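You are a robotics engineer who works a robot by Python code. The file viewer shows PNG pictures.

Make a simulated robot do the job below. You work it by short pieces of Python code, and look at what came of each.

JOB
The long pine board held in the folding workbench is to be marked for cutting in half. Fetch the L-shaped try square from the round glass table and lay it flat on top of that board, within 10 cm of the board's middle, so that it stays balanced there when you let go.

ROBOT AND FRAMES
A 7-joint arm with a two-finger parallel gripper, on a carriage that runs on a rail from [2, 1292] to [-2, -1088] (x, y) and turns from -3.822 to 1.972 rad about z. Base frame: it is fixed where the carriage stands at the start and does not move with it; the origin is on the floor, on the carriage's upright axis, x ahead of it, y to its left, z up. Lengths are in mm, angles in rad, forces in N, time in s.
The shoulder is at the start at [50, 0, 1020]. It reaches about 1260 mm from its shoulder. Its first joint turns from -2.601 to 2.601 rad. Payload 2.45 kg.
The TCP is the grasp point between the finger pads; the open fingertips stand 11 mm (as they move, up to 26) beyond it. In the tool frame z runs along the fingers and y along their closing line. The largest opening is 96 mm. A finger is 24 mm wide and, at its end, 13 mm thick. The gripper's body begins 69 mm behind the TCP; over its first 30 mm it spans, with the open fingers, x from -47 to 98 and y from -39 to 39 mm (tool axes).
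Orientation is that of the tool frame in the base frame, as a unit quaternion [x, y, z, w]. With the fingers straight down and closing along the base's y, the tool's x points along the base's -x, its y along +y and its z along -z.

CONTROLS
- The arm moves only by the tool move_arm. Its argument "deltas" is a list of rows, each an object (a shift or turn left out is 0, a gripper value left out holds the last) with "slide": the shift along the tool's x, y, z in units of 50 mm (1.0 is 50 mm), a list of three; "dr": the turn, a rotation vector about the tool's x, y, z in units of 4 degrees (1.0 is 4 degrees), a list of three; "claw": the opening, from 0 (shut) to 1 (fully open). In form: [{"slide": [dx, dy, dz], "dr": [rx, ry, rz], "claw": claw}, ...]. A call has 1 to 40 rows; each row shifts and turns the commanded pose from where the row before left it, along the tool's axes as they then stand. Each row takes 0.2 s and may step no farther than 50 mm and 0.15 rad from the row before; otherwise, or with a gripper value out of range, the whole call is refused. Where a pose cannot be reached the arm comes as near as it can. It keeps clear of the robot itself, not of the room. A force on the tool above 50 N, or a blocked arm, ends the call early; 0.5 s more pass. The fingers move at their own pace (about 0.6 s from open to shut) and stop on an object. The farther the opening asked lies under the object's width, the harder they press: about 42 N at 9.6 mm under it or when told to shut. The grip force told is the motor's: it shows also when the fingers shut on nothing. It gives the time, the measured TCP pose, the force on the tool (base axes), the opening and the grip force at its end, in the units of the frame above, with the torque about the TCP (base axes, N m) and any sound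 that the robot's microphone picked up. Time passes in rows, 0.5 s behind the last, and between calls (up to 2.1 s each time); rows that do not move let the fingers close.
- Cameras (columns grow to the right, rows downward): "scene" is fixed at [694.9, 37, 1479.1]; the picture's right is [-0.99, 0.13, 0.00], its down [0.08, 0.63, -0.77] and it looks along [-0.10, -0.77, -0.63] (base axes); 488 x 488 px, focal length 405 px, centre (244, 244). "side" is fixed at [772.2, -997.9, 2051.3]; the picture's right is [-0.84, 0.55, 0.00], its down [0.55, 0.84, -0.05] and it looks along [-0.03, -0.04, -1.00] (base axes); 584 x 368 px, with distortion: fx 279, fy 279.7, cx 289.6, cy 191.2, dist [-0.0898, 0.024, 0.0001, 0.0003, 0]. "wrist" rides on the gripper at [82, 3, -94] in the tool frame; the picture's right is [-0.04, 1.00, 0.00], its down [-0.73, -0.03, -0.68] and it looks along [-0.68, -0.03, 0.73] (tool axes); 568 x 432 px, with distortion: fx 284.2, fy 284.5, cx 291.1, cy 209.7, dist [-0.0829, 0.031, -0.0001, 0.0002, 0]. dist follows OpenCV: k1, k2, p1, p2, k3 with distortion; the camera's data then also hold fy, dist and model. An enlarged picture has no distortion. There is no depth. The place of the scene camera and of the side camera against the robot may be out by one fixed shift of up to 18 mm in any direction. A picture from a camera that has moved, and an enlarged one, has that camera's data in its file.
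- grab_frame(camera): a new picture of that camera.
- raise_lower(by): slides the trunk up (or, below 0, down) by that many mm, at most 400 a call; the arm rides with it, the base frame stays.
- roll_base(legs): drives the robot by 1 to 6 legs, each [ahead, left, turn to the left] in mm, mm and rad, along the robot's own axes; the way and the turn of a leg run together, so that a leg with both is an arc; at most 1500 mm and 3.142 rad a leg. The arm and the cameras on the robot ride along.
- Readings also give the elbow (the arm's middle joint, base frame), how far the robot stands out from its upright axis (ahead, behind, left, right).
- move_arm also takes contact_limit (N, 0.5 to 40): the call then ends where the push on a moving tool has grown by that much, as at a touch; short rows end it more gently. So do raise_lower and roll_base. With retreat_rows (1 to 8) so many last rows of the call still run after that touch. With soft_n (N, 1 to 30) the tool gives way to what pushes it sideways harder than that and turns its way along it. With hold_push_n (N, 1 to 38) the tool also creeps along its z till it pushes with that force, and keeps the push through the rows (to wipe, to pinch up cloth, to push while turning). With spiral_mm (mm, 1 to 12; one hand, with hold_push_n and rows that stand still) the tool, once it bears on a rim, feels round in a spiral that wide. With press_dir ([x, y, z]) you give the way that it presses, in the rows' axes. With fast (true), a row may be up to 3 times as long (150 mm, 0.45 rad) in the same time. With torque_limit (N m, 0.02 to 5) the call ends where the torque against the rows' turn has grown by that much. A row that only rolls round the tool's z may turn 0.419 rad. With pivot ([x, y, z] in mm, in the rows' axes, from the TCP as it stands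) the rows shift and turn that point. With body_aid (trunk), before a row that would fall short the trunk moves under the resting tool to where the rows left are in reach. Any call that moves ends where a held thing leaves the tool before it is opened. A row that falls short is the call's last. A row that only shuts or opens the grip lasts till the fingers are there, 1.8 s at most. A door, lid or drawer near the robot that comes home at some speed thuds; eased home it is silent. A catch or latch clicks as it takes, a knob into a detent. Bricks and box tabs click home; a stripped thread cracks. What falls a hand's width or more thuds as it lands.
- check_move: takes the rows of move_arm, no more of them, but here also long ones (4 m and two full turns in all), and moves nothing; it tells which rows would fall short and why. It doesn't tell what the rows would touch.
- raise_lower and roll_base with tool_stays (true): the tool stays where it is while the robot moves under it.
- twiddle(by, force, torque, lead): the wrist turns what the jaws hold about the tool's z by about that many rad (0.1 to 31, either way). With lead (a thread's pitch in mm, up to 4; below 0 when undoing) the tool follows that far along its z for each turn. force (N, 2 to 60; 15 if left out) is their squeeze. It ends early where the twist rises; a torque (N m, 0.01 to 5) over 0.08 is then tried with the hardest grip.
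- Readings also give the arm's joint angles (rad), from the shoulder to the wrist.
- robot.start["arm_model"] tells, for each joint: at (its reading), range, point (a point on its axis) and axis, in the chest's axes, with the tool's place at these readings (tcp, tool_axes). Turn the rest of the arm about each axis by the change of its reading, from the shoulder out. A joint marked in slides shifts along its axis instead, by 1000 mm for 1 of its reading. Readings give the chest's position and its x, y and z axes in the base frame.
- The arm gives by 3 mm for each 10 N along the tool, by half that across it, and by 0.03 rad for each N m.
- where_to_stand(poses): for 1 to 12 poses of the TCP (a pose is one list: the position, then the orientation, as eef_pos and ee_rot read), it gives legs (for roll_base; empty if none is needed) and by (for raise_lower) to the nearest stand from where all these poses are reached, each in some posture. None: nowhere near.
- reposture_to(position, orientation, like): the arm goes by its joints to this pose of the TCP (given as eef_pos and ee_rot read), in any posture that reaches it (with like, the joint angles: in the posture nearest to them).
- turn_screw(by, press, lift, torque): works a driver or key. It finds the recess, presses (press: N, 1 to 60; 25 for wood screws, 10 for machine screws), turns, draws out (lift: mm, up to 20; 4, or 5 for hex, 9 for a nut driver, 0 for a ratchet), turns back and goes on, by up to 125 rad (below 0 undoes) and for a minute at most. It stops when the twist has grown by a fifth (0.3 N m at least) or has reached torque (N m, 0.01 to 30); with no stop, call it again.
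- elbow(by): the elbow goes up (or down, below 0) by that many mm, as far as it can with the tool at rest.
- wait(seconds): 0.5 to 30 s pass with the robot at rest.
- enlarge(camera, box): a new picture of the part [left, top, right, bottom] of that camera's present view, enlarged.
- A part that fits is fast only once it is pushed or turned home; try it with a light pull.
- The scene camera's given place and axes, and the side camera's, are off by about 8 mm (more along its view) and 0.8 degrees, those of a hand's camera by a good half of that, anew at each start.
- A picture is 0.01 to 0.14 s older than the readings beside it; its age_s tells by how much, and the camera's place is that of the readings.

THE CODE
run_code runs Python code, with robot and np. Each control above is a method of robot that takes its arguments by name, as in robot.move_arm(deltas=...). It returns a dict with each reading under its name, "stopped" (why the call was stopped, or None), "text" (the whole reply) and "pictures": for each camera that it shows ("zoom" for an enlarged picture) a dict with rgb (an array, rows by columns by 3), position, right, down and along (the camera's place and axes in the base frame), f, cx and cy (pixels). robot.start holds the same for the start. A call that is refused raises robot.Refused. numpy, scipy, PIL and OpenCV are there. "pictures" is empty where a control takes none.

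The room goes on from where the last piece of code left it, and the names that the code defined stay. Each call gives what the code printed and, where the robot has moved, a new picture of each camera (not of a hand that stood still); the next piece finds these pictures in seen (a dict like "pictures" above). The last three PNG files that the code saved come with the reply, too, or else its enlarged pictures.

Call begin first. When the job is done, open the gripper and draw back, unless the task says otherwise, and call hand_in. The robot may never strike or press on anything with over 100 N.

Request:
begin()

```text
The code runs in /workdir/runs/start0.
clock: 0.0
eef_pos: [201.0, -729.6, 926.0]
ee_rot: [0.0, 1.0, -0.001, 0.0]
force: [-0.4, 0.4, 0.3]
torque: [-0.01, 0.0, 0.02]
width: 95.8
grasp_force: 0.0
joint angles: [1.365, 1.733, 0.124, 0.171, 0.0, -1.733, -1.365]
elbow: [182.5, -632.6, 1128.3]
trunk travel left (down, up): [-525.0, 185.0]
robot x, y, heading: [0.8, 0.4, 0.001]
stands out: [249.0, 267.0, 1503.0, 1298.0]
chest position: [0.1, -0.8, 1019.9]
chest axes: [[1.0, 0.0, 0.0], [0.0, 1.0, 0.0], [0.0, 0.0, 1.0]]
at 0 s; pictures: scene, wrist, side
```

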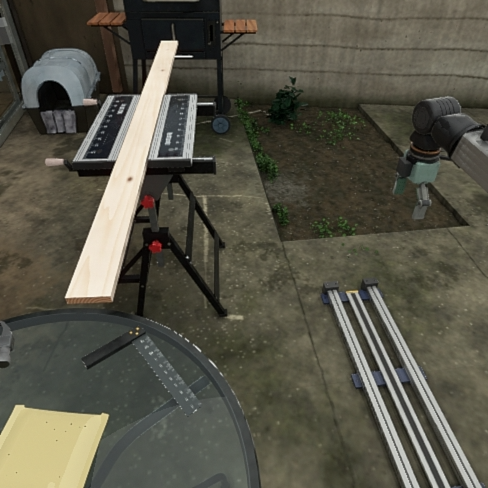

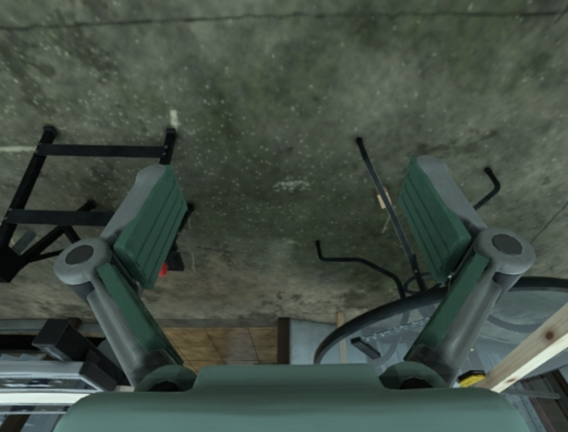

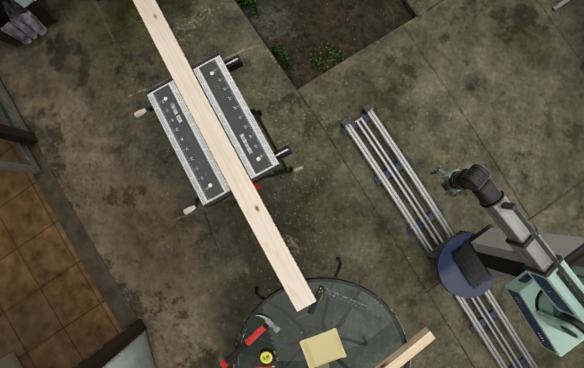

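```python
import pprint
s=robot.start
for k,v in s.items():
    if k!='pictures': print(k, v)
for k,p in s['pictures'].items():
    print(k,{a:b for a,b in p.items() if a!='rgb'})
r=robot.enlarge(camera='scene',box=[60,290,240,470])
print({a:b for a,b in r['pictures']['zoom'].items() if a!='rgb'})
r=robot.enlarge(camera='side',box=[260,250,400,368])
r=robot.enlarge(camera='scene',box=[30,20,290,320])
```

```text
stopped None
text clock: 0.0
eef_pos: [201.0, -729.6, 926.0]
ee_rot: [0.0, 1.0, -0.001, 0.0]
force: [-0.4, 0.4, 0.3]
torque: [-0.01, 0.0, 0.02]
width: 95.8
grasp_force: 0.0
joint angles: [1.365, 1.733, 0.124, 0.171, 0.0, -1.733, -1.365]
elbow: [182.5, -632.6, 1128.3]
trunk travel left (down, up): [-525.0, 185.0]
robot x, y, heading: [0.8, 0.4, 0.001]
stands out: [249.0, 267.0, 1503.0, 1298.0]
chest position: [0.1, -0.8, 1019.9]
chest axes: [[1.0, 0.0, 0.0], [0.0, 1.0, 0.0], [0.0, 0.0, 1.0]]
clock 0.0
eef_pos [201.0, -729.6, 926.0]
ee_rot [0.0, 1.0, -0.001, 0.0]
force [-0.4, 0.4, 0.3]
torque [-0.01, 0.0, 0.02]
width 95.8
grasp_force 0.0
joint angles [1.365, 1.733, 0.124, 0.171, 0.0, -1.733, -1.365]
elbow [182.5, -632.6, 1128.3]
trunk travel left (down, up) [-525.0, 185.0]
robot x, y, heading [0.8, 0.4, 0.001]
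stands out [249.0, 267.0, 1503.0, 1298.0]
chest position [0.1, -0.8, 1019.9]
chest axes [[1.0, 0.0, 0.0], [0.0, 1.0, 0.0], [0.0, 0.0, 1.0]]
arm_model {'at': [1.36555, 1.73294, 0.12427, 0.17104, -0.00017, -1.73294, -1.36537], 'range': [[-2.56563, 2.56563], [0.66323, 2.40855], [0.0, 0.29671], [0.0, 0.29671], [-2.86234, 2.86234], [-2.00713, 2.00713], [-3.00197, 3.00197]], 'point': [[50.0, 0.0, -130.0], [50.0, 0.0, 0.0], [143.4, -448.5, 74.9], [181.8, -633.1, 105.8], [181.8, -633.1, 105.8], [202.0, -729.7, 121.9], [202.0, -729.7, 56.9]], 'axis': [[0.0, 0.0, -1.0], [-0.979, -0.2039, 0.0], [0.2012, -0.9662, 0.1614], [0.2012, -0.9662, 0.1614], [0.2012, -0.9662, 0.1614], [-0.979, -0.2039, 0.0001], [-0.0001, 0.0, -1.0]], 'slides': [False, False, True, True, False, False, False], 'tcp': [201.9, -729.7, -94.7], 'tool_axes': [[-1.0, 0.0002, 0.0001], [0.0002, 1.0, 0.0], [-0.0001, 0.0, -1.0]]}
scene {'position': array([ 694.9,   37. , 1479.1]), 'right': array([-0.9921,  0.1252,  0.    ]), 'down': array([ 0.0794,  0.6291, -0.7733]), 'along': array([-0.0968, -0.7672, -0.6341]), 'f': 405.3, 'cx': 244.0, 'cy': 244.0, 'age_s': 0.032}
wrist {'position': array([ 118.3, -727.2, 1018.8]), 'right': array([ 4.170e-02,  9.991e-01, -7.000e-04]), 'down': array([ 0.734 , -0.0302,  0.6785]), 'along': array([ 0.6779, -0.0288, -0.7346]), 'f': 284.2, 'cx': 291.1, 'cy': 209.7, 'fy': 284.5, 'dist': array([-0.0829,  0.031 , -0.0001,  0.0002,  0.    ]), 'model': 'radial', 'age_s': 0.04}
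side {'position': array([ 772.2, -997.9, 2051.3]), 'right': array([-0.8366,  0.5479,  0.    ]), 'down': array([ 0.5473,  0.8357, -0.0459]), 'along': array([-0.0252, -0.0384, -0.9989]), 'f': 279.0, 'cx': 289.6, 'cy': 191.2, 'fy': 279.7, 'dist': array([-0.0898,  0.024 ,  0.0001,  0.0003,  0.    ]), 'model': 'radial', 'age_s': 0.016}
{'position': array([ 694.9,   37. , 1479.1]), 'right': array([-0.9921,  0.1252,  0.    ]), 'down': array([ 0.0794,  0.6291, -0.7733]), 'along': array([-0.0968, -0.7672, -0.6341]), 'f': 1098.9, 'cx': 498.8, 'cy': -124.7, 'age_s': 0.032}
at 0 s; pictures: 002_zoom.png, 003_zoom.png, 004_zoom.png
```

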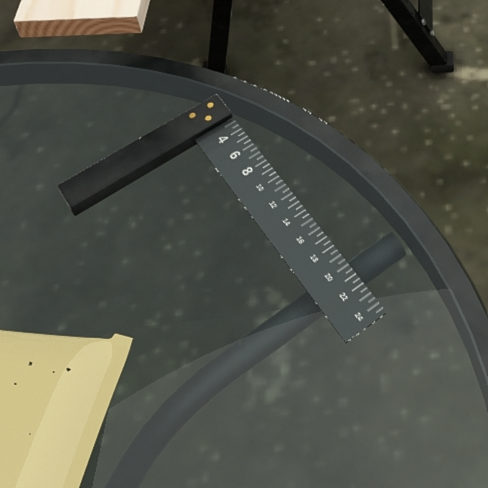

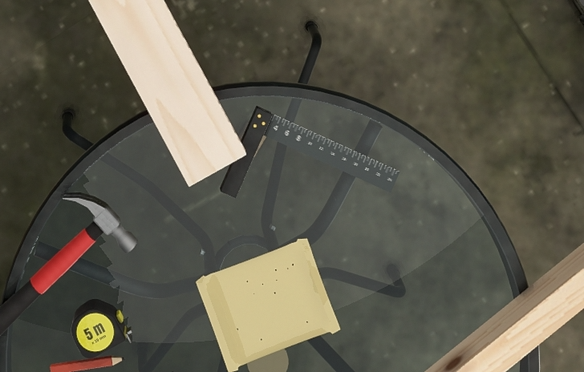

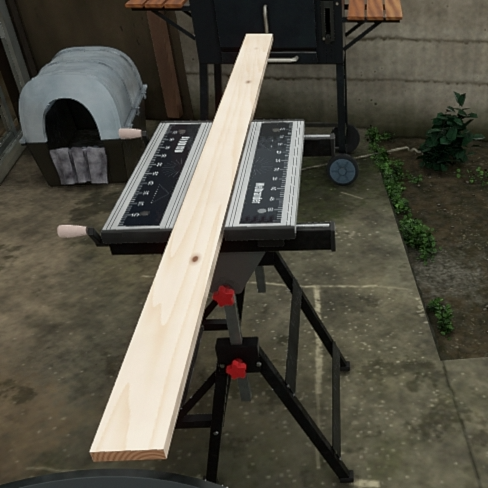

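```python
import cv2
from PIL import Image
from scipy.spatial.transform import Rotation as R
def ray(p,u,v):
    x=(u-p['cx'])/p['f']; y=(v-p['cy'])/p.get('fy',p['f'])
    if 'dist' in p and p['dist'] is not None:
        K=np.array([[p['f'],0,p['cx']],[0,p.get('fy',p['f']),p['cy']],[0,0,1]])
        x,y=cv2.undistortPointsIter(np.array([[[u,v]]],float),K,np.array(p['dist'],float),None,None,(3,100,1e-9))[0,0]
    d=np.array(p['along'])+x*np.array(p['right'])+y*np.array(p['down'])
    return np.array(p['position'],float),d/np.linalg.norm(d)
def onz(p,u,v,z):
    o,d=ray(p,u,v); return o+d*(z-o[2])/d[2]
def tri(obs):
    A=np.zeros((3,3));b=np.zeros(3);rs=[]
    for p,u,v in obs:
        o,d=ray(p,u,v);M=np.eye(3)-np.outer(d,d);A+=M;b+=M@o;rs.append((M,o))
    x=np.linalg.solve(A,b)
    return x,[round(float(np.linalg.norm(M@(x-o))),1) for M,o in rs]
def proj(p,X):
    X=np.array(X,float)-p['position']
    x=X@p['right']/(X@p['along']);y=X@p['down']/(X@p['along'])
    if 'dist' in p and p['dist'] is not None:
        k1,k2,p1,p2,k3=p['dist'];r2=x*x+y*y;s=1+k1*r2+k2*r2*r2+k3*r2**3
        x,y=x*s+2*p1*x*y+p2*(r2+2*x*x),y*s+p1*(r2+2*y*y)+2*p2*x*y
    return np.array([p['cx']+p['f']*x,p['cy']+p.get('fy',p['f'])*y])
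def zoom(cam,box):
    return robot.enlarge(camera=cam,box=box)['pictures']['zoom']
def save(p,name,sc=1):
    im=Image.fromarray(p['rgb'])
    if sc!=1: im=im.resize((int(im.width*sc),int(im.height*sc)),Image.LANCZOS)
    im.save(name)
np.set_printoptions(precision=3,suppress=True)
zs1=zoom('scene',[70,300,210,440])
zd1=zoom('side',[285,270,385,333])
zd2=zoom('side',[100,0,230,82])
print(zs1['rgb'].shape,zd1['rgb'].shape)
save(zs1,'a.png',2);save(zd1,'b.png',2);save(zd2,'c.png',1)
```

```text
(488, 488, 3) (372, 584, 3)
at 0 s; pictures: a.png, b.png, c.png
```

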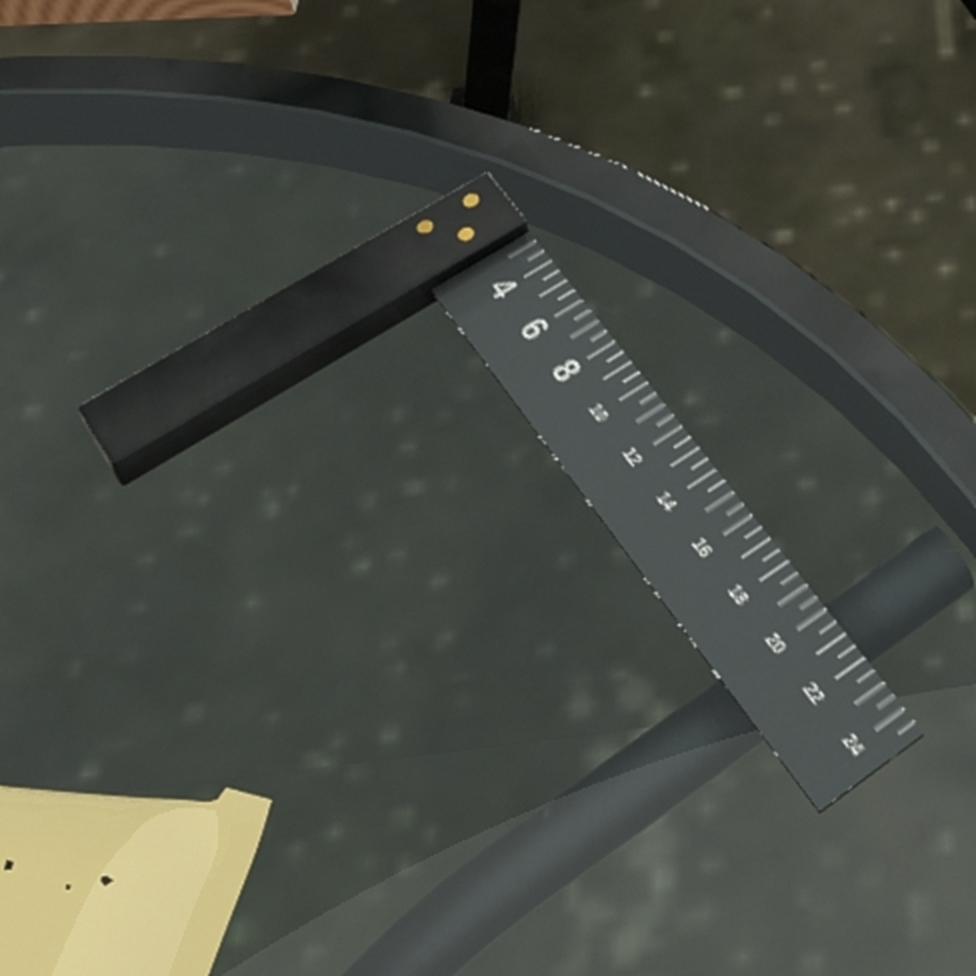

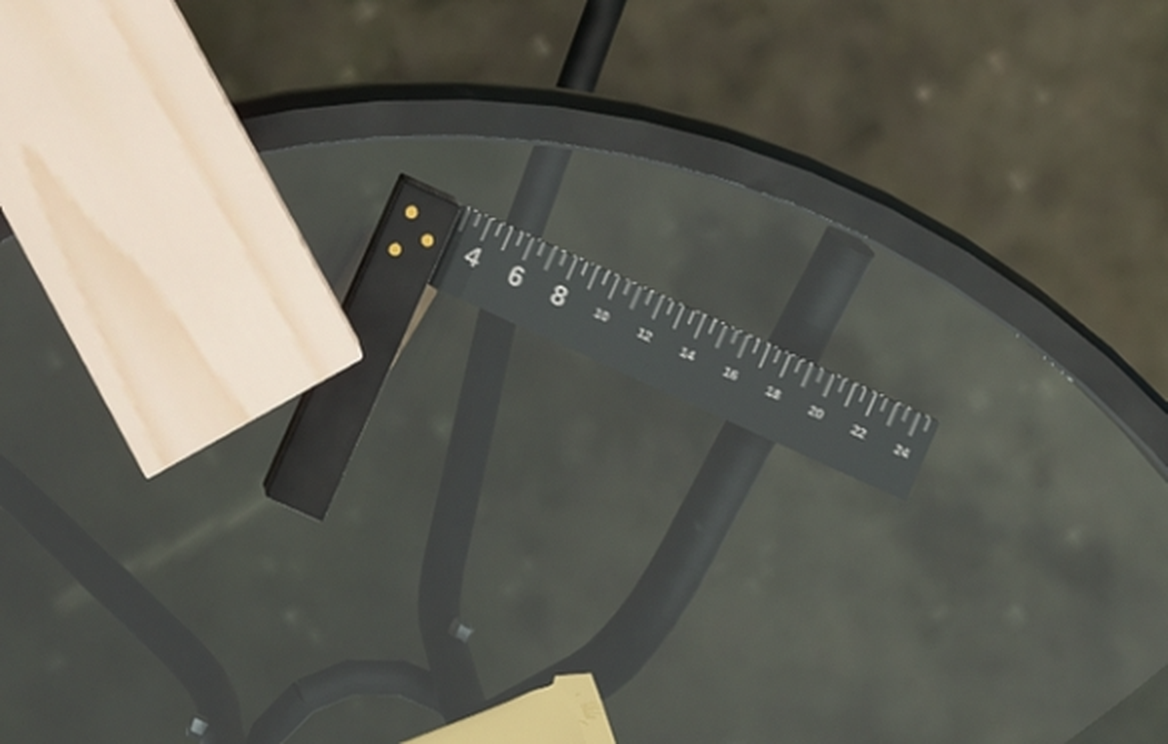

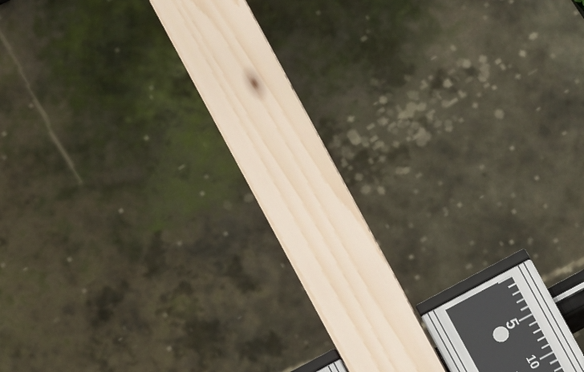

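```python
pairs={'riv1':((471,200),(411,212)),'riv2':((466,234),(428,240)),'riv3':((425,227),(395,249)),
'tip_out':((923,735),(938,420)),'tip_in':((820,811),(906,498)),'st_corner':((489,172),(402,175)),'st_end_out':((80,408),(268,497)),'st_end_in':((114,467),(323,520)),
'n24':((853,745),(902,451))}
for k,(a,b) in pairs.items():
    print(k,*tri([(zs1,a[0]/2,a[1]/2),(zd1,b[0]/2,b[1]/2)]))
zs2=zoom('scene',[50,240,140,330])
zs3=zoom('scene',[130,25,211,106])
zs4=zoom('scene',[60,70,220,230])
save(zs2,'a.png',2);save(zs3,'b.png',2);save(zs4,'c.png',2)
```

```text
riv1 [ 865.254 -587.143  736.289] [2.0, 2.0]
riv2 [ 865.808 -573.511  735.847] [1.9, 1.9]
riv3 [ 879.348 -578.022  735.939] [1.9, 1.9]
tip_out [ 727.399 -388.842  721.088] [3.0, 3.0]
tip_in [ 756.772 -369.741  721.419] [2.9, 2.9]
st_corner [ 860.522 -600.921  733.281] [1.7, 1.7]
st_end_out [ 979.671 -521.866  734.126] [2.1, 2.1]
st_end_in [ 966.224 -500.562  731.831] [1.9, 1.9]
n24 [ 747.202 -387.358  722.779] [3.1, 3.1]
at 0 s; pictures: a.png, b.png, c.png
```

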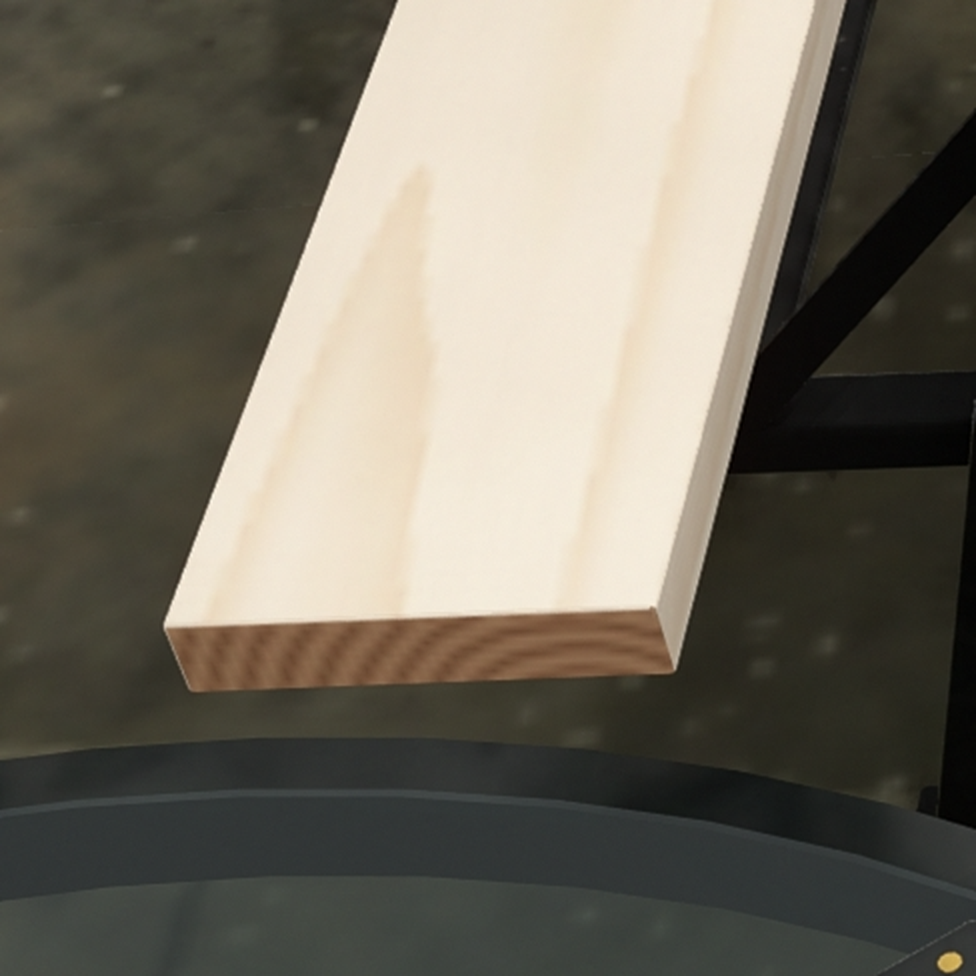

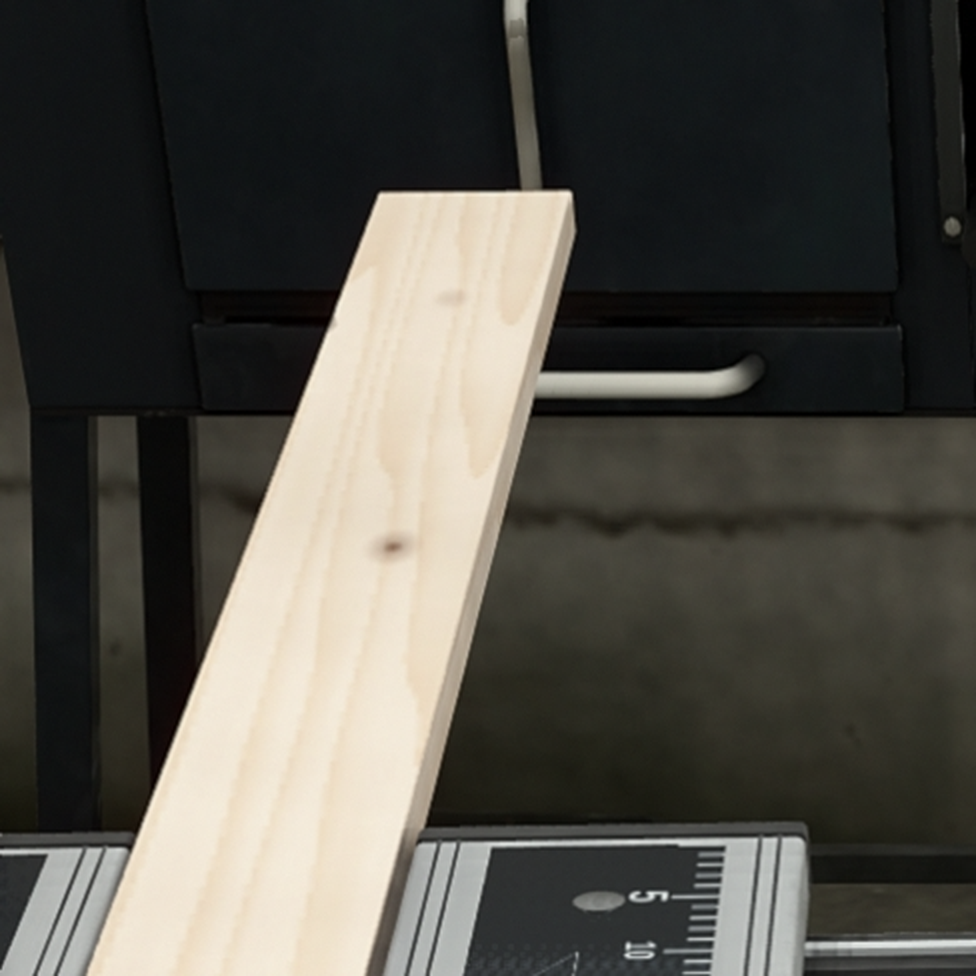

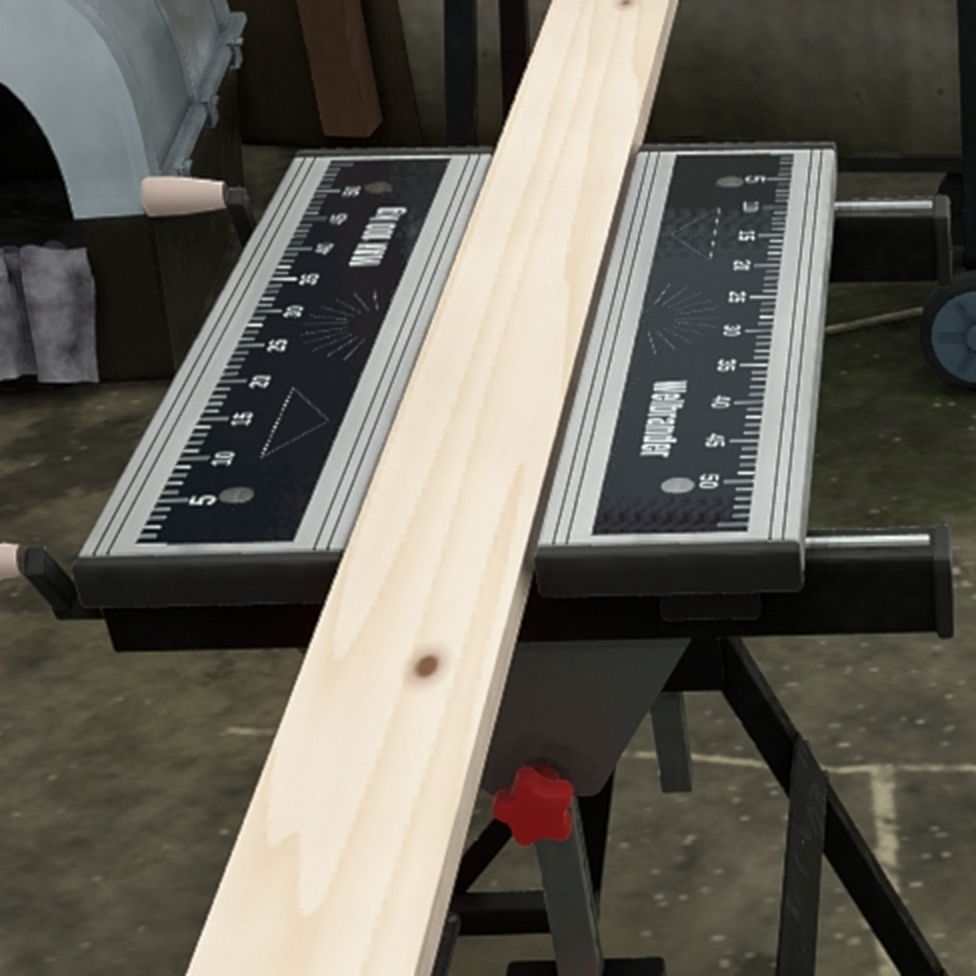

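```python
zd3=zoom('side',[110,45,380,215])
save(zd3,'a.png',2)
print('near L',*tri([(zs2,165/2,627/2),(zd1,148/2,478/2)]))
print('near R',*tri([(zs2,655/2,606/2),(zd1,362/2,357/2)]))
print('far knot',*tri([(zs3,392/2,547/2),(zd2,253,82)]))
zd4=zoom('side',[220,170,300,221])
save(zd4,'b.png',1)
```

```text
near L [ 996.383 -594.339  849.631] [1.2, 1.2]
near R [ 902.921 -587.648  850.053] [1.7, 1.7]
far knot [  824.502 -2043.465   885.818] [4.8, 4.8]
at 0 s; pictures: a.png, b.png
```

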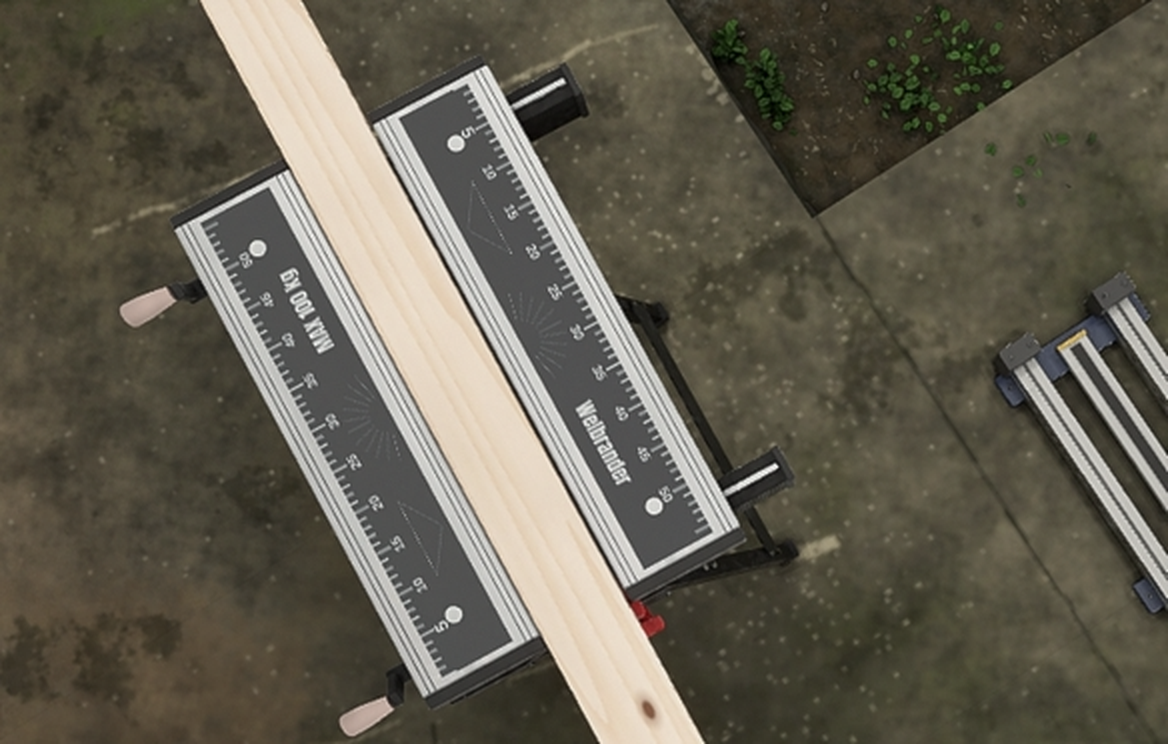

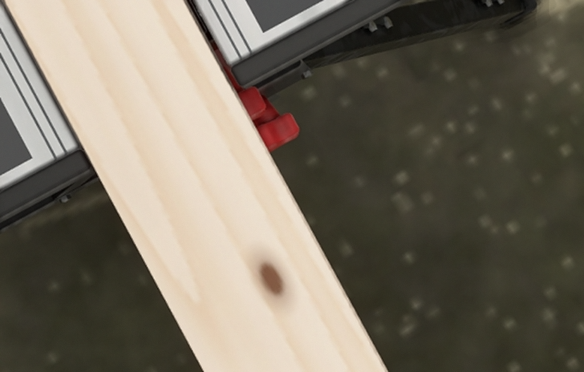

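```python
print('near knot',*tri([(zs4,427/2,666/2),(zd4,271,279)]))
for k,a,b in [('R50',(677,485),(654,506)),('R5',(729,182),(456,144)),('L5',(236,495),(454,614)),('L50',(377,187),(258,248))]:
    print(k,*tri([(zs4,a[0]/2,a[1]/2),(zd3,b[0]/2,b[1]/2)]))
for z in (850,870,886,895):
    print(z,onz(zs3,379/2,192/2,z),onz(zs3,571/2,191/2,z), onz(zs3,392/2,547/2,z), onz(zd2,253,82,z))
```

```text
near knot [  899.758 -1058.737   859.7  ] [0.8, 0.8]
R50 [  779.648 -1233.24    863.529] [1.3, 1.3]
R5 [  747.289 -1663.971   875.096] [2.8, 2.8]
L5 [ 1016.203 -1252.074   862.805] [3.1, 3.1]
L50 [  981.459 -1683.513   874.951] [5.1, 5.1]
850 [  861.828 -2788.237   850.   ] [  762.37 -2777.82   850.  ] [  837.353 -2168.298   850.   ] [  821.201 -2076.049   850.   ]
870 [  856.521 -2698.418   870.   ] [  760.225 -2688.333   870.   ] [  832.825 -2098.188   870.   ] [  820.385 -2058.099   870.   ]
886 [  852.276 -2626.564   886.   ] [  758.509 -2616.743   886.   ] [  829.202 -2042.101   886.   ] [  819.733 -2043.74    886.   ]
895 [  849.887 -2586.145   895.   ] [  757.543 -2576.474   895.   ] [  827.164 -2010.551   895.   ] [  819.365 -2035.662   895.   ]
at 0 s; pictures: none, as the robot has not moved
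```

```python
zb=zoom('side',[330,250,517,368]); save(zb,'a.png',2)
zw=zoom('wrist',[368,280,568,432]); save(zw,'b.png',2)
zr=zoom('scene',[360,80,488,240]); save(zr,'c.png',2)
print(zw['rgb'].shape, zr['rgb'].shape)
```

```text
(434, 568, 3) (488, 488, 3)
at 0 s; pictures: a.png, b.png, c.png
```

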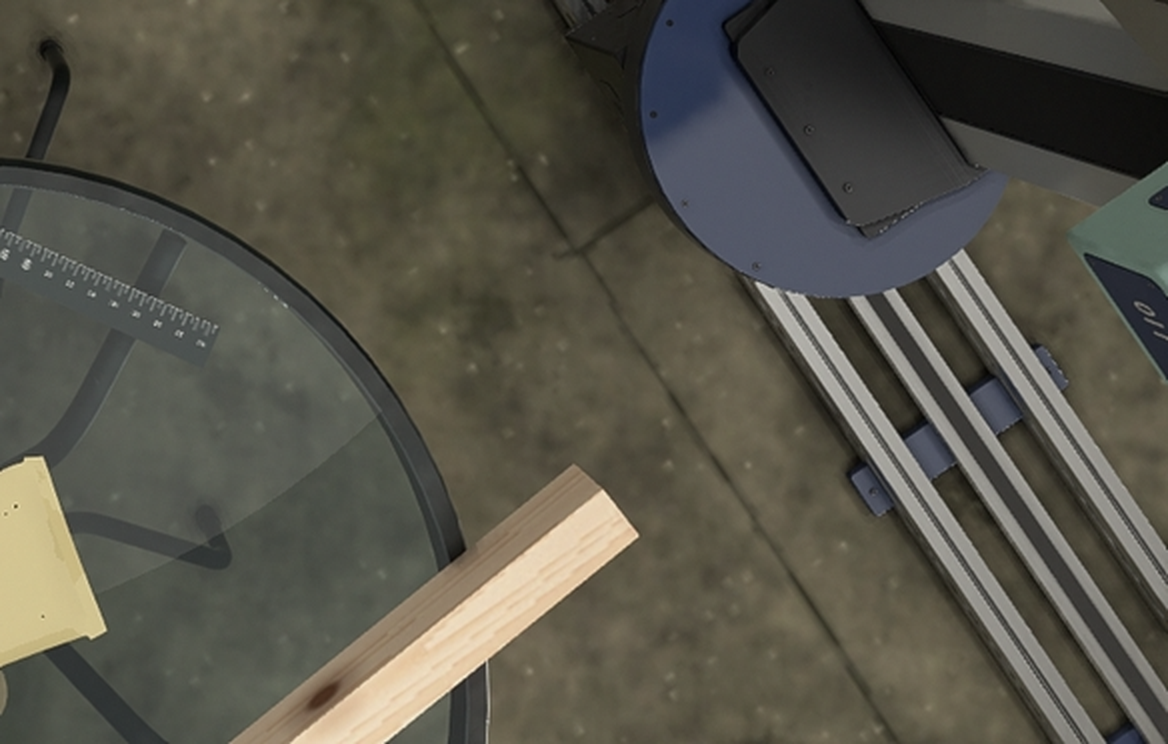

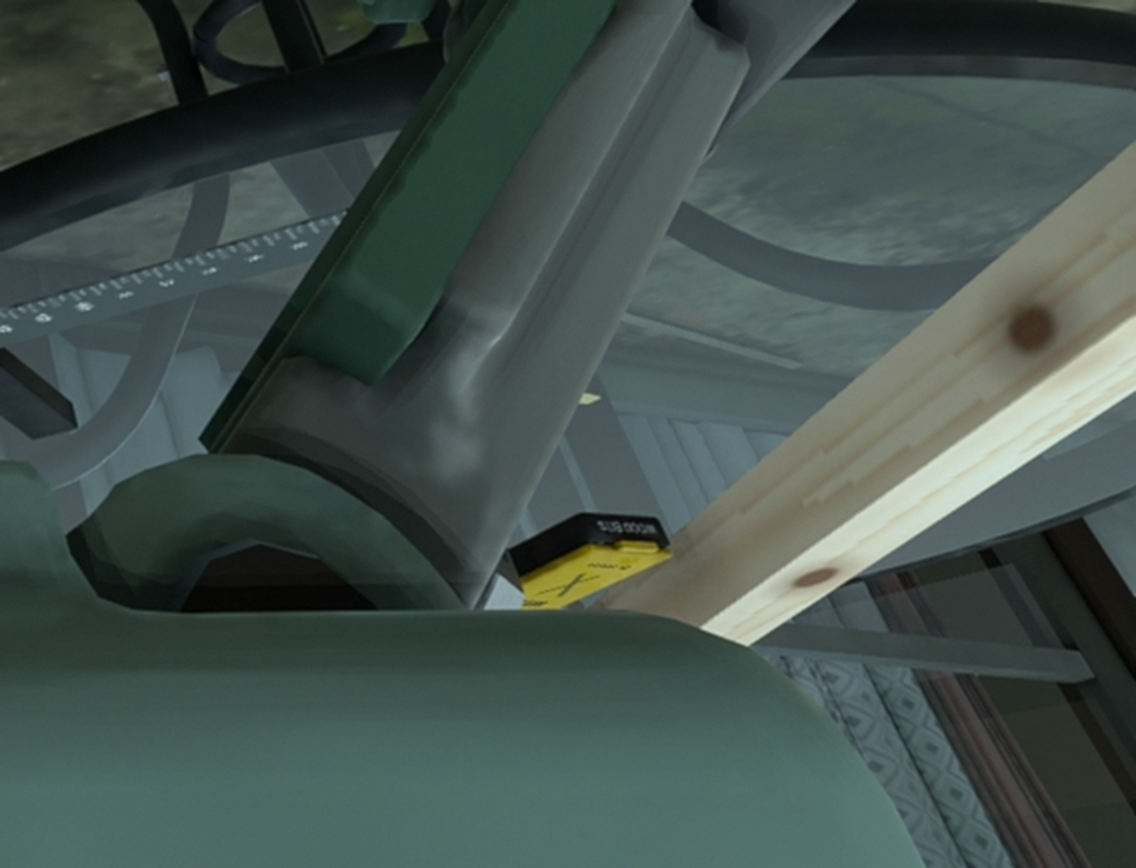

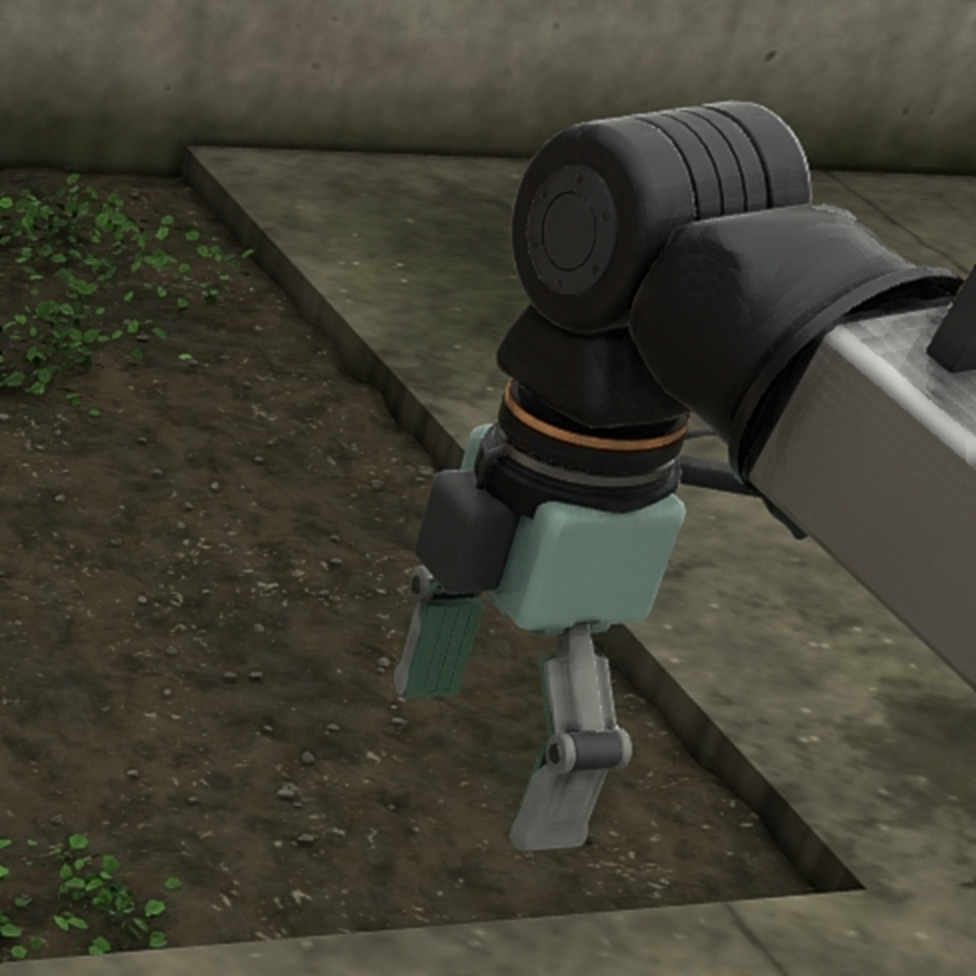

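```python
state={'r':robot.start}
def show(r):
    state['r']=r
    print({k:r.get(k) for k in ['clock','eef_pos','ee_rot','force','torque','width','grasp_force','joint angles','robot x, y, heading','chest position','stopped']})
    t=r['text'].split('\n')
    known=('clock','eef_pos','ee_rot','force:','torque','width','grasp_force','joint angles','elbow','trunk travel','robot x','stands out','chest')
    ex=[l for l in t if not l.startswith(known)]
    if ex: print('  >>',ex)
    return r
def cur():
    r=state['r']; return np.array(r['eef_pos'],float),R.from_quat(r['ee_rot'])
def rows_to(p1,R1,claw=None,step=30,astep=0.1,start=None,nmin=1):
    p0,R0=start if start is not None else cur()
    p1=np.array(p1,float)
    rv=(R0.inv()*R1).as_rotvec()
    n=int(max(nmin,np.ceil(np.linalg.norm(p1-p0)/step),np.ceil(np.linalg.norm(rv)/astep)))
    rows=[]
    for i in range(n):
        Ri=R0*R.from_rotvec(rv*i/n)
        d=Ri.inv().apply((p1-p0)/n)
        row={'slide':(d/50).tolist(),'dr':(np.degrees(rv/n)/4).tolist()}
        if claw is not None: row['claw']=claw
        rows.append(row)
    return rows
def goto(p1,R1=None,claw=None,step=30,astep=0.1,**kw):
    if R1 is None: R1=cur()[1]
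    rows=rows_to(p1,R1,claw,step,astep)
    for i in range(0,len(rows),40):
        r=robot.move_arm(deltas=rows[i:i+40],**kw)
        if r['stopped']: break
    return show(r)
def down(yaw_deg,tilt_deg=0):
    # tool x at heading yaw, z down; tilt about tool y
    a=np.radians(yaw_deg);x=np.array([np.cos(a),np.sin(a),0]);z=np.array([0,0,-1.]);y=np.cross(z,x)
    return R.from_matrix(np.c_[x,y,z])*R.from_rotvec([0,np.radians(tilt_deg),0])
show(robot.raise_lower(by=100))
show(robot.roll_base(legs=[[0,-450,0]]))
print(robot.check_move(deltas=rows_to([650,-800,1026],down(180),step=50))['text'])
```

```text
{'clock': 1.8, 'eef_pos': [202.1, -729.5, 1024.4], 'ee_rot': [0.0, 1.0, -0.001, 0.0], 'force': [-0.4, -0.2, 0.0], 'torque': [-0.04, 0.0, 0.0], 'width': 95.8, 'grasp_force': 0.1, 'joint angles': [1.365, 1.73, 0.124, 0.171, 0.0, -1.73, -1.365], 'robot x, y, heading': [0.8, 0.4, 0.001], 'chest position': [-0.1, 0.2, 1122.7], 'stopped': None}
{'clock': 4.8, 'eef_pos': [201.0, -1180.6, 1026.1], 'ee_rot': [0.0, 1.0, -0.001, 0.0], 'force': [0.1, -0.1, 0.5], 'torque': [-0.04, 0.01, -0.01], 'width': 95.8, 'grasp_force': 0.0, 'joint angles': [1.365, 1.73, 0.124, 0.171, 0.0, -1.73, -1.365], 'robot x, y, heading': [2.0, -450.6, -0.002], 'chest position': [-0.8, -450.5, 1121.6], 'stopped': None}
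every row is in reach
at 5 s; pictures: scene, wrist, side
```

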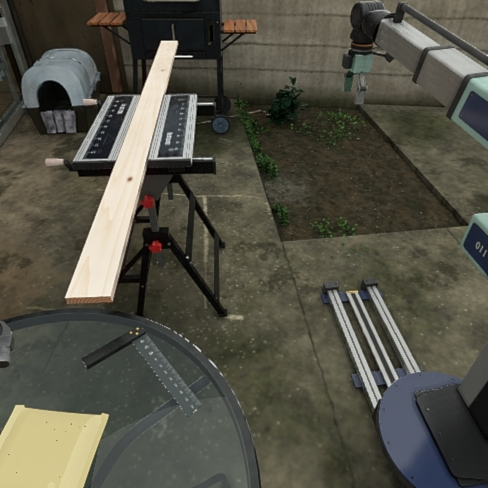

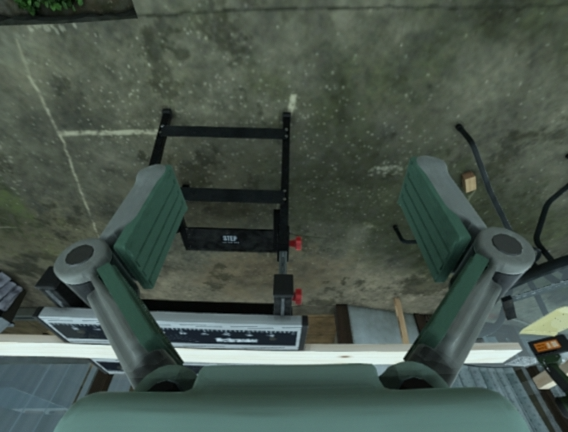

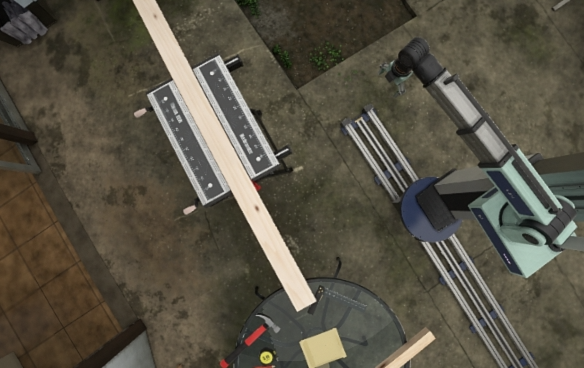

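```python
views={}
r=goto([620,-950,1050],down(180),step=40)
r=show(robot.roll_base(legs=[[0,-620,0]]))
views['m1']=robot.grab_frame(camera='wrist')['pictures']['wrist']
save(views['m1'],'a.png',2)
```

```text
{'clock': 7.7, 'eef_pos': [619.4, -950.6, 1049.8], 'ee_rot': [0.0, 1.0, -0.001, -0.002], 'force': [-0.8, 0.7, 0.4], 'torque': [-0.01, 0.04, -0.01], 'width': 95.8, 'grasp_force': 0.0, 'joint angles': [0.717, 1.758, 0.134, 0.176, -0.003, -1.759, -0.717], 'robot x, y, heading': [1.9, -451.1, -0.002], 'chest position': [-0.9, -451.0, 1121.6], 'stopped': None}
  >> ["joints allow a turn about the tool's z of: [3.665, -2.269]"]
{'clock': 11.4, 'eef_pos': [618.1, -1572.8, 1050.1], 'ee_rot': [0.001, 1.0, 0.0, 0.0], 'force': [0.2, 0.1, -0.9], 'torque': [0.03, -0.01, 0.02], 'width': 95.8, 'grasp_force': 0.0, 'joint angles': [0.719, 1.758, 0.134, 0.176, 0.0, -1.758, -0.719], 'robot x, y, heading': [0.2, -1075.2, -0.001], 'chest position': [-1.7, -1071.8, 1122.4], 'stopped': None}
at 11 s; pictures: scene, wrist, side, a.png
```

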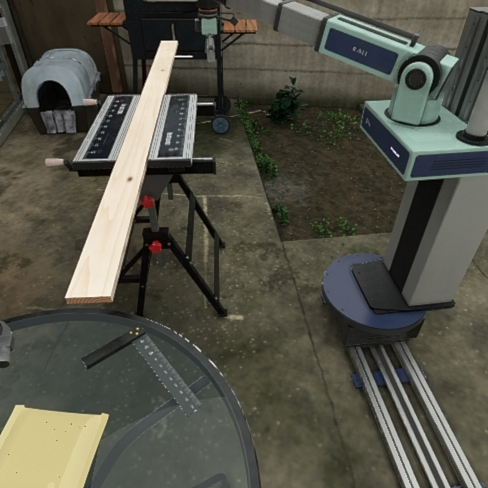

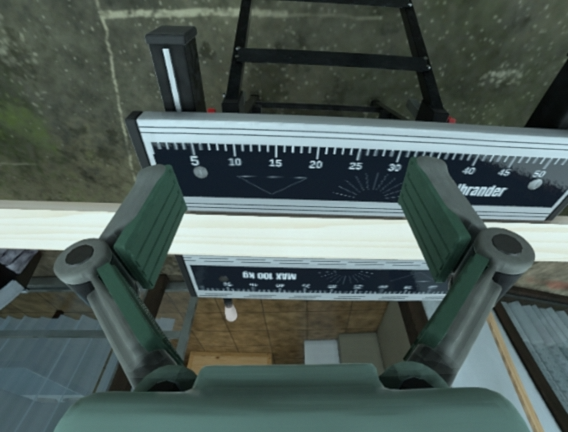

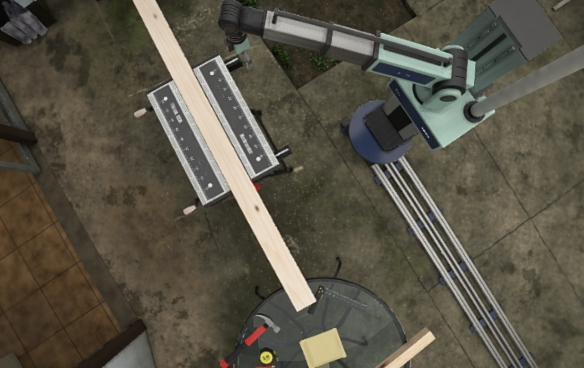

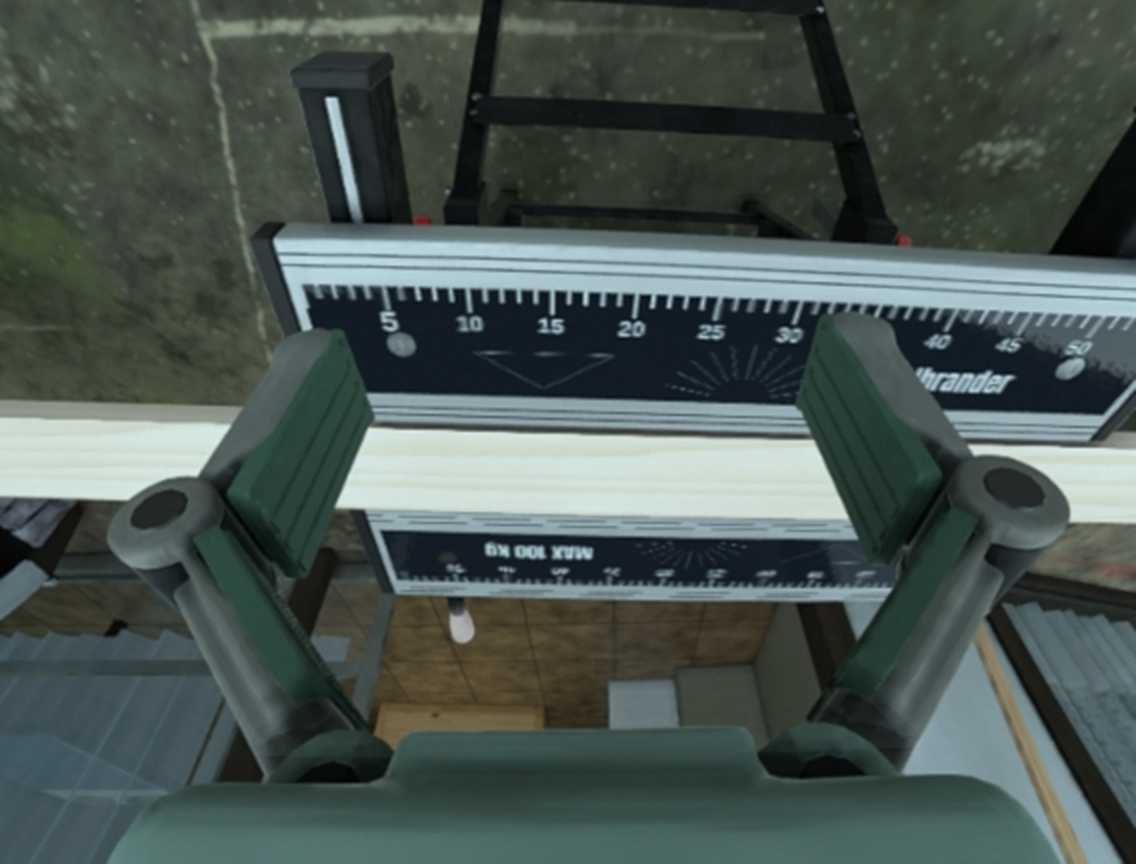

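```python
tgt=([420,-1980,1150],down(122,-15))
print(robot.check_move(deltas=rows_to(*tgt,step=40))['text'])
r=goto(*tgt,step=40)
views['f1']=robot.grab_frame(camera='wrist')['pictures']['wrist']
save(views['f1'],'a.png',2)
```

```text
every row is in reach
{'clock': 14.5, 'eef_pos': [420.0, -1982.0, 1148.7], 'ee_rot': [0.481, 0.867, -0.062, 0.114], 'force': [0.4, -0.5, 0.5], 'torque': [0.03, -0.01, -0.02], 'width': 95.8, 'grasp_force': 0.1, 'joint angles': [1.19, 1.82, 0.229, 0.265, 0.047, -1.562, -0.173], 'robot x, y, heading': [0.2, -1075.6, -0.001], 'chest position': [-1.8, -1072.1, 1122.4], 'stopped': None}
  >> ["joints allow a turn about the tool's z of: [3.142, -2.793]"]
at 15 s; pictures: scene, wrist, side, a.png
```

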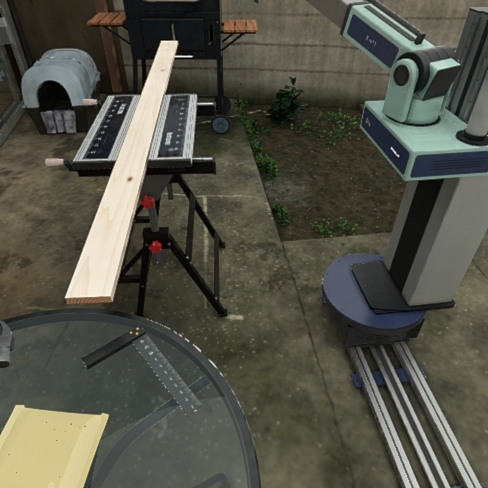

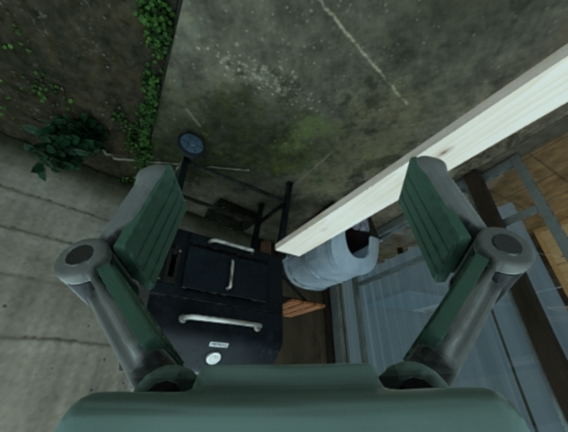

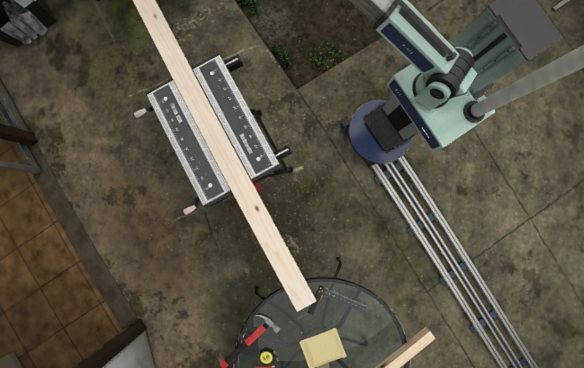

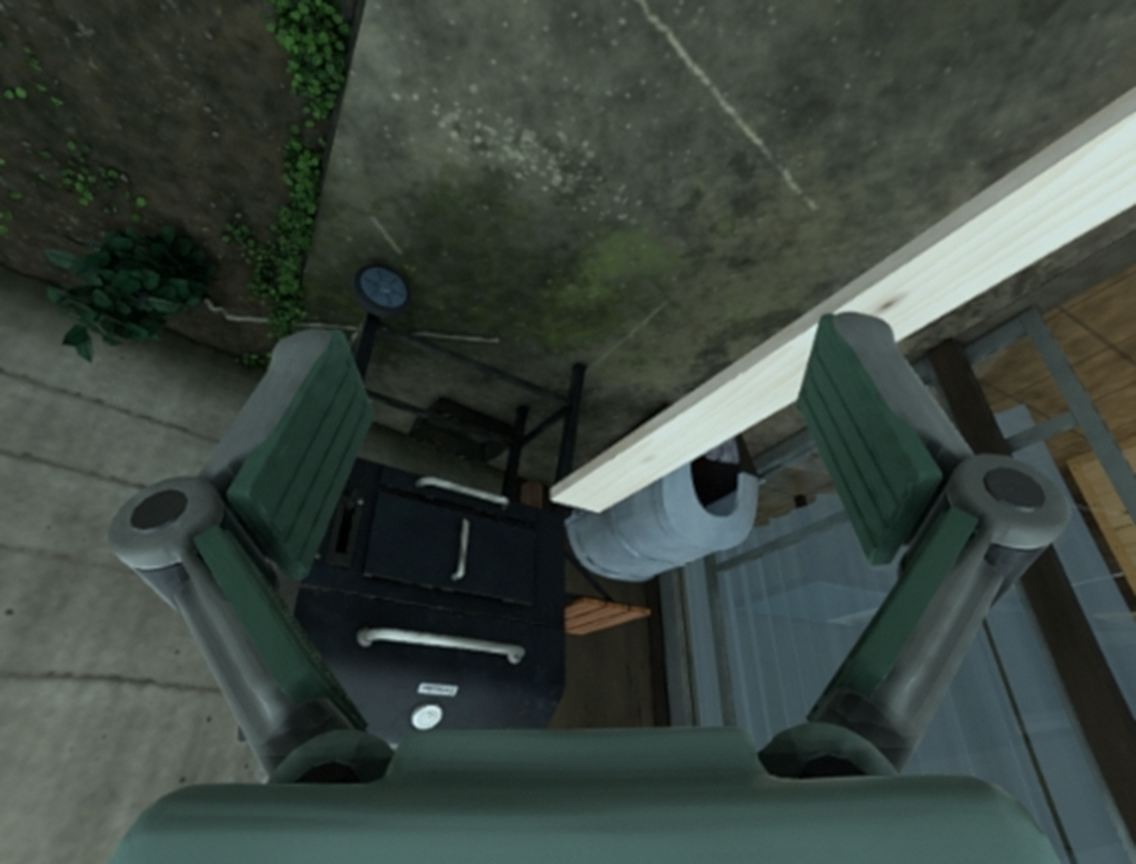

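```python
views['f1z']=zoom('wrist',[250,200,345,272]); save(views['f1z'],'a.png',2)
views['f1k']=zoom('wrist',[400,115,495,187]); save(views['f1k'],'b.png',1)
tgt=([820,-1640,1150],down(90,-15))
print(robot.check_move(deltas=rows_to(*tgt,step=40))['text'])
r=goto(*tgt,step=40)
views['f2']=robot.grab_frame(camera='wrist')['pictures']['wrist']
save(views['f2'],'c.png',2)
```

```text
every row is in reach
{'clock': 17.9, 'eef_pos': [821.0, -1638.6, 1146.1], 'ee_rot': [0.7, 0.702, -0.095, 0.092], 'force': [-0.7, 0.0, -0.4], 'torque': [0.04, 0.02, -0.01], 'width': 95.8, 'grasp_force': 0.0, 'joint angles': [0.579, 1.82, 0.23, 0.264, -0.225, -1.674, 0.948], 'robot x, y, heading': [0.2, -1075.6, -0.001], 'chest position': [-1.9, -1072.3, 1122.4], 'stopped': None}
  >> ["joints allow a turn about the tool's z of: [1.92, -3.84]"]
at 18 s; pictures: scene, wrist, side, a.png, b.png, c.png
```

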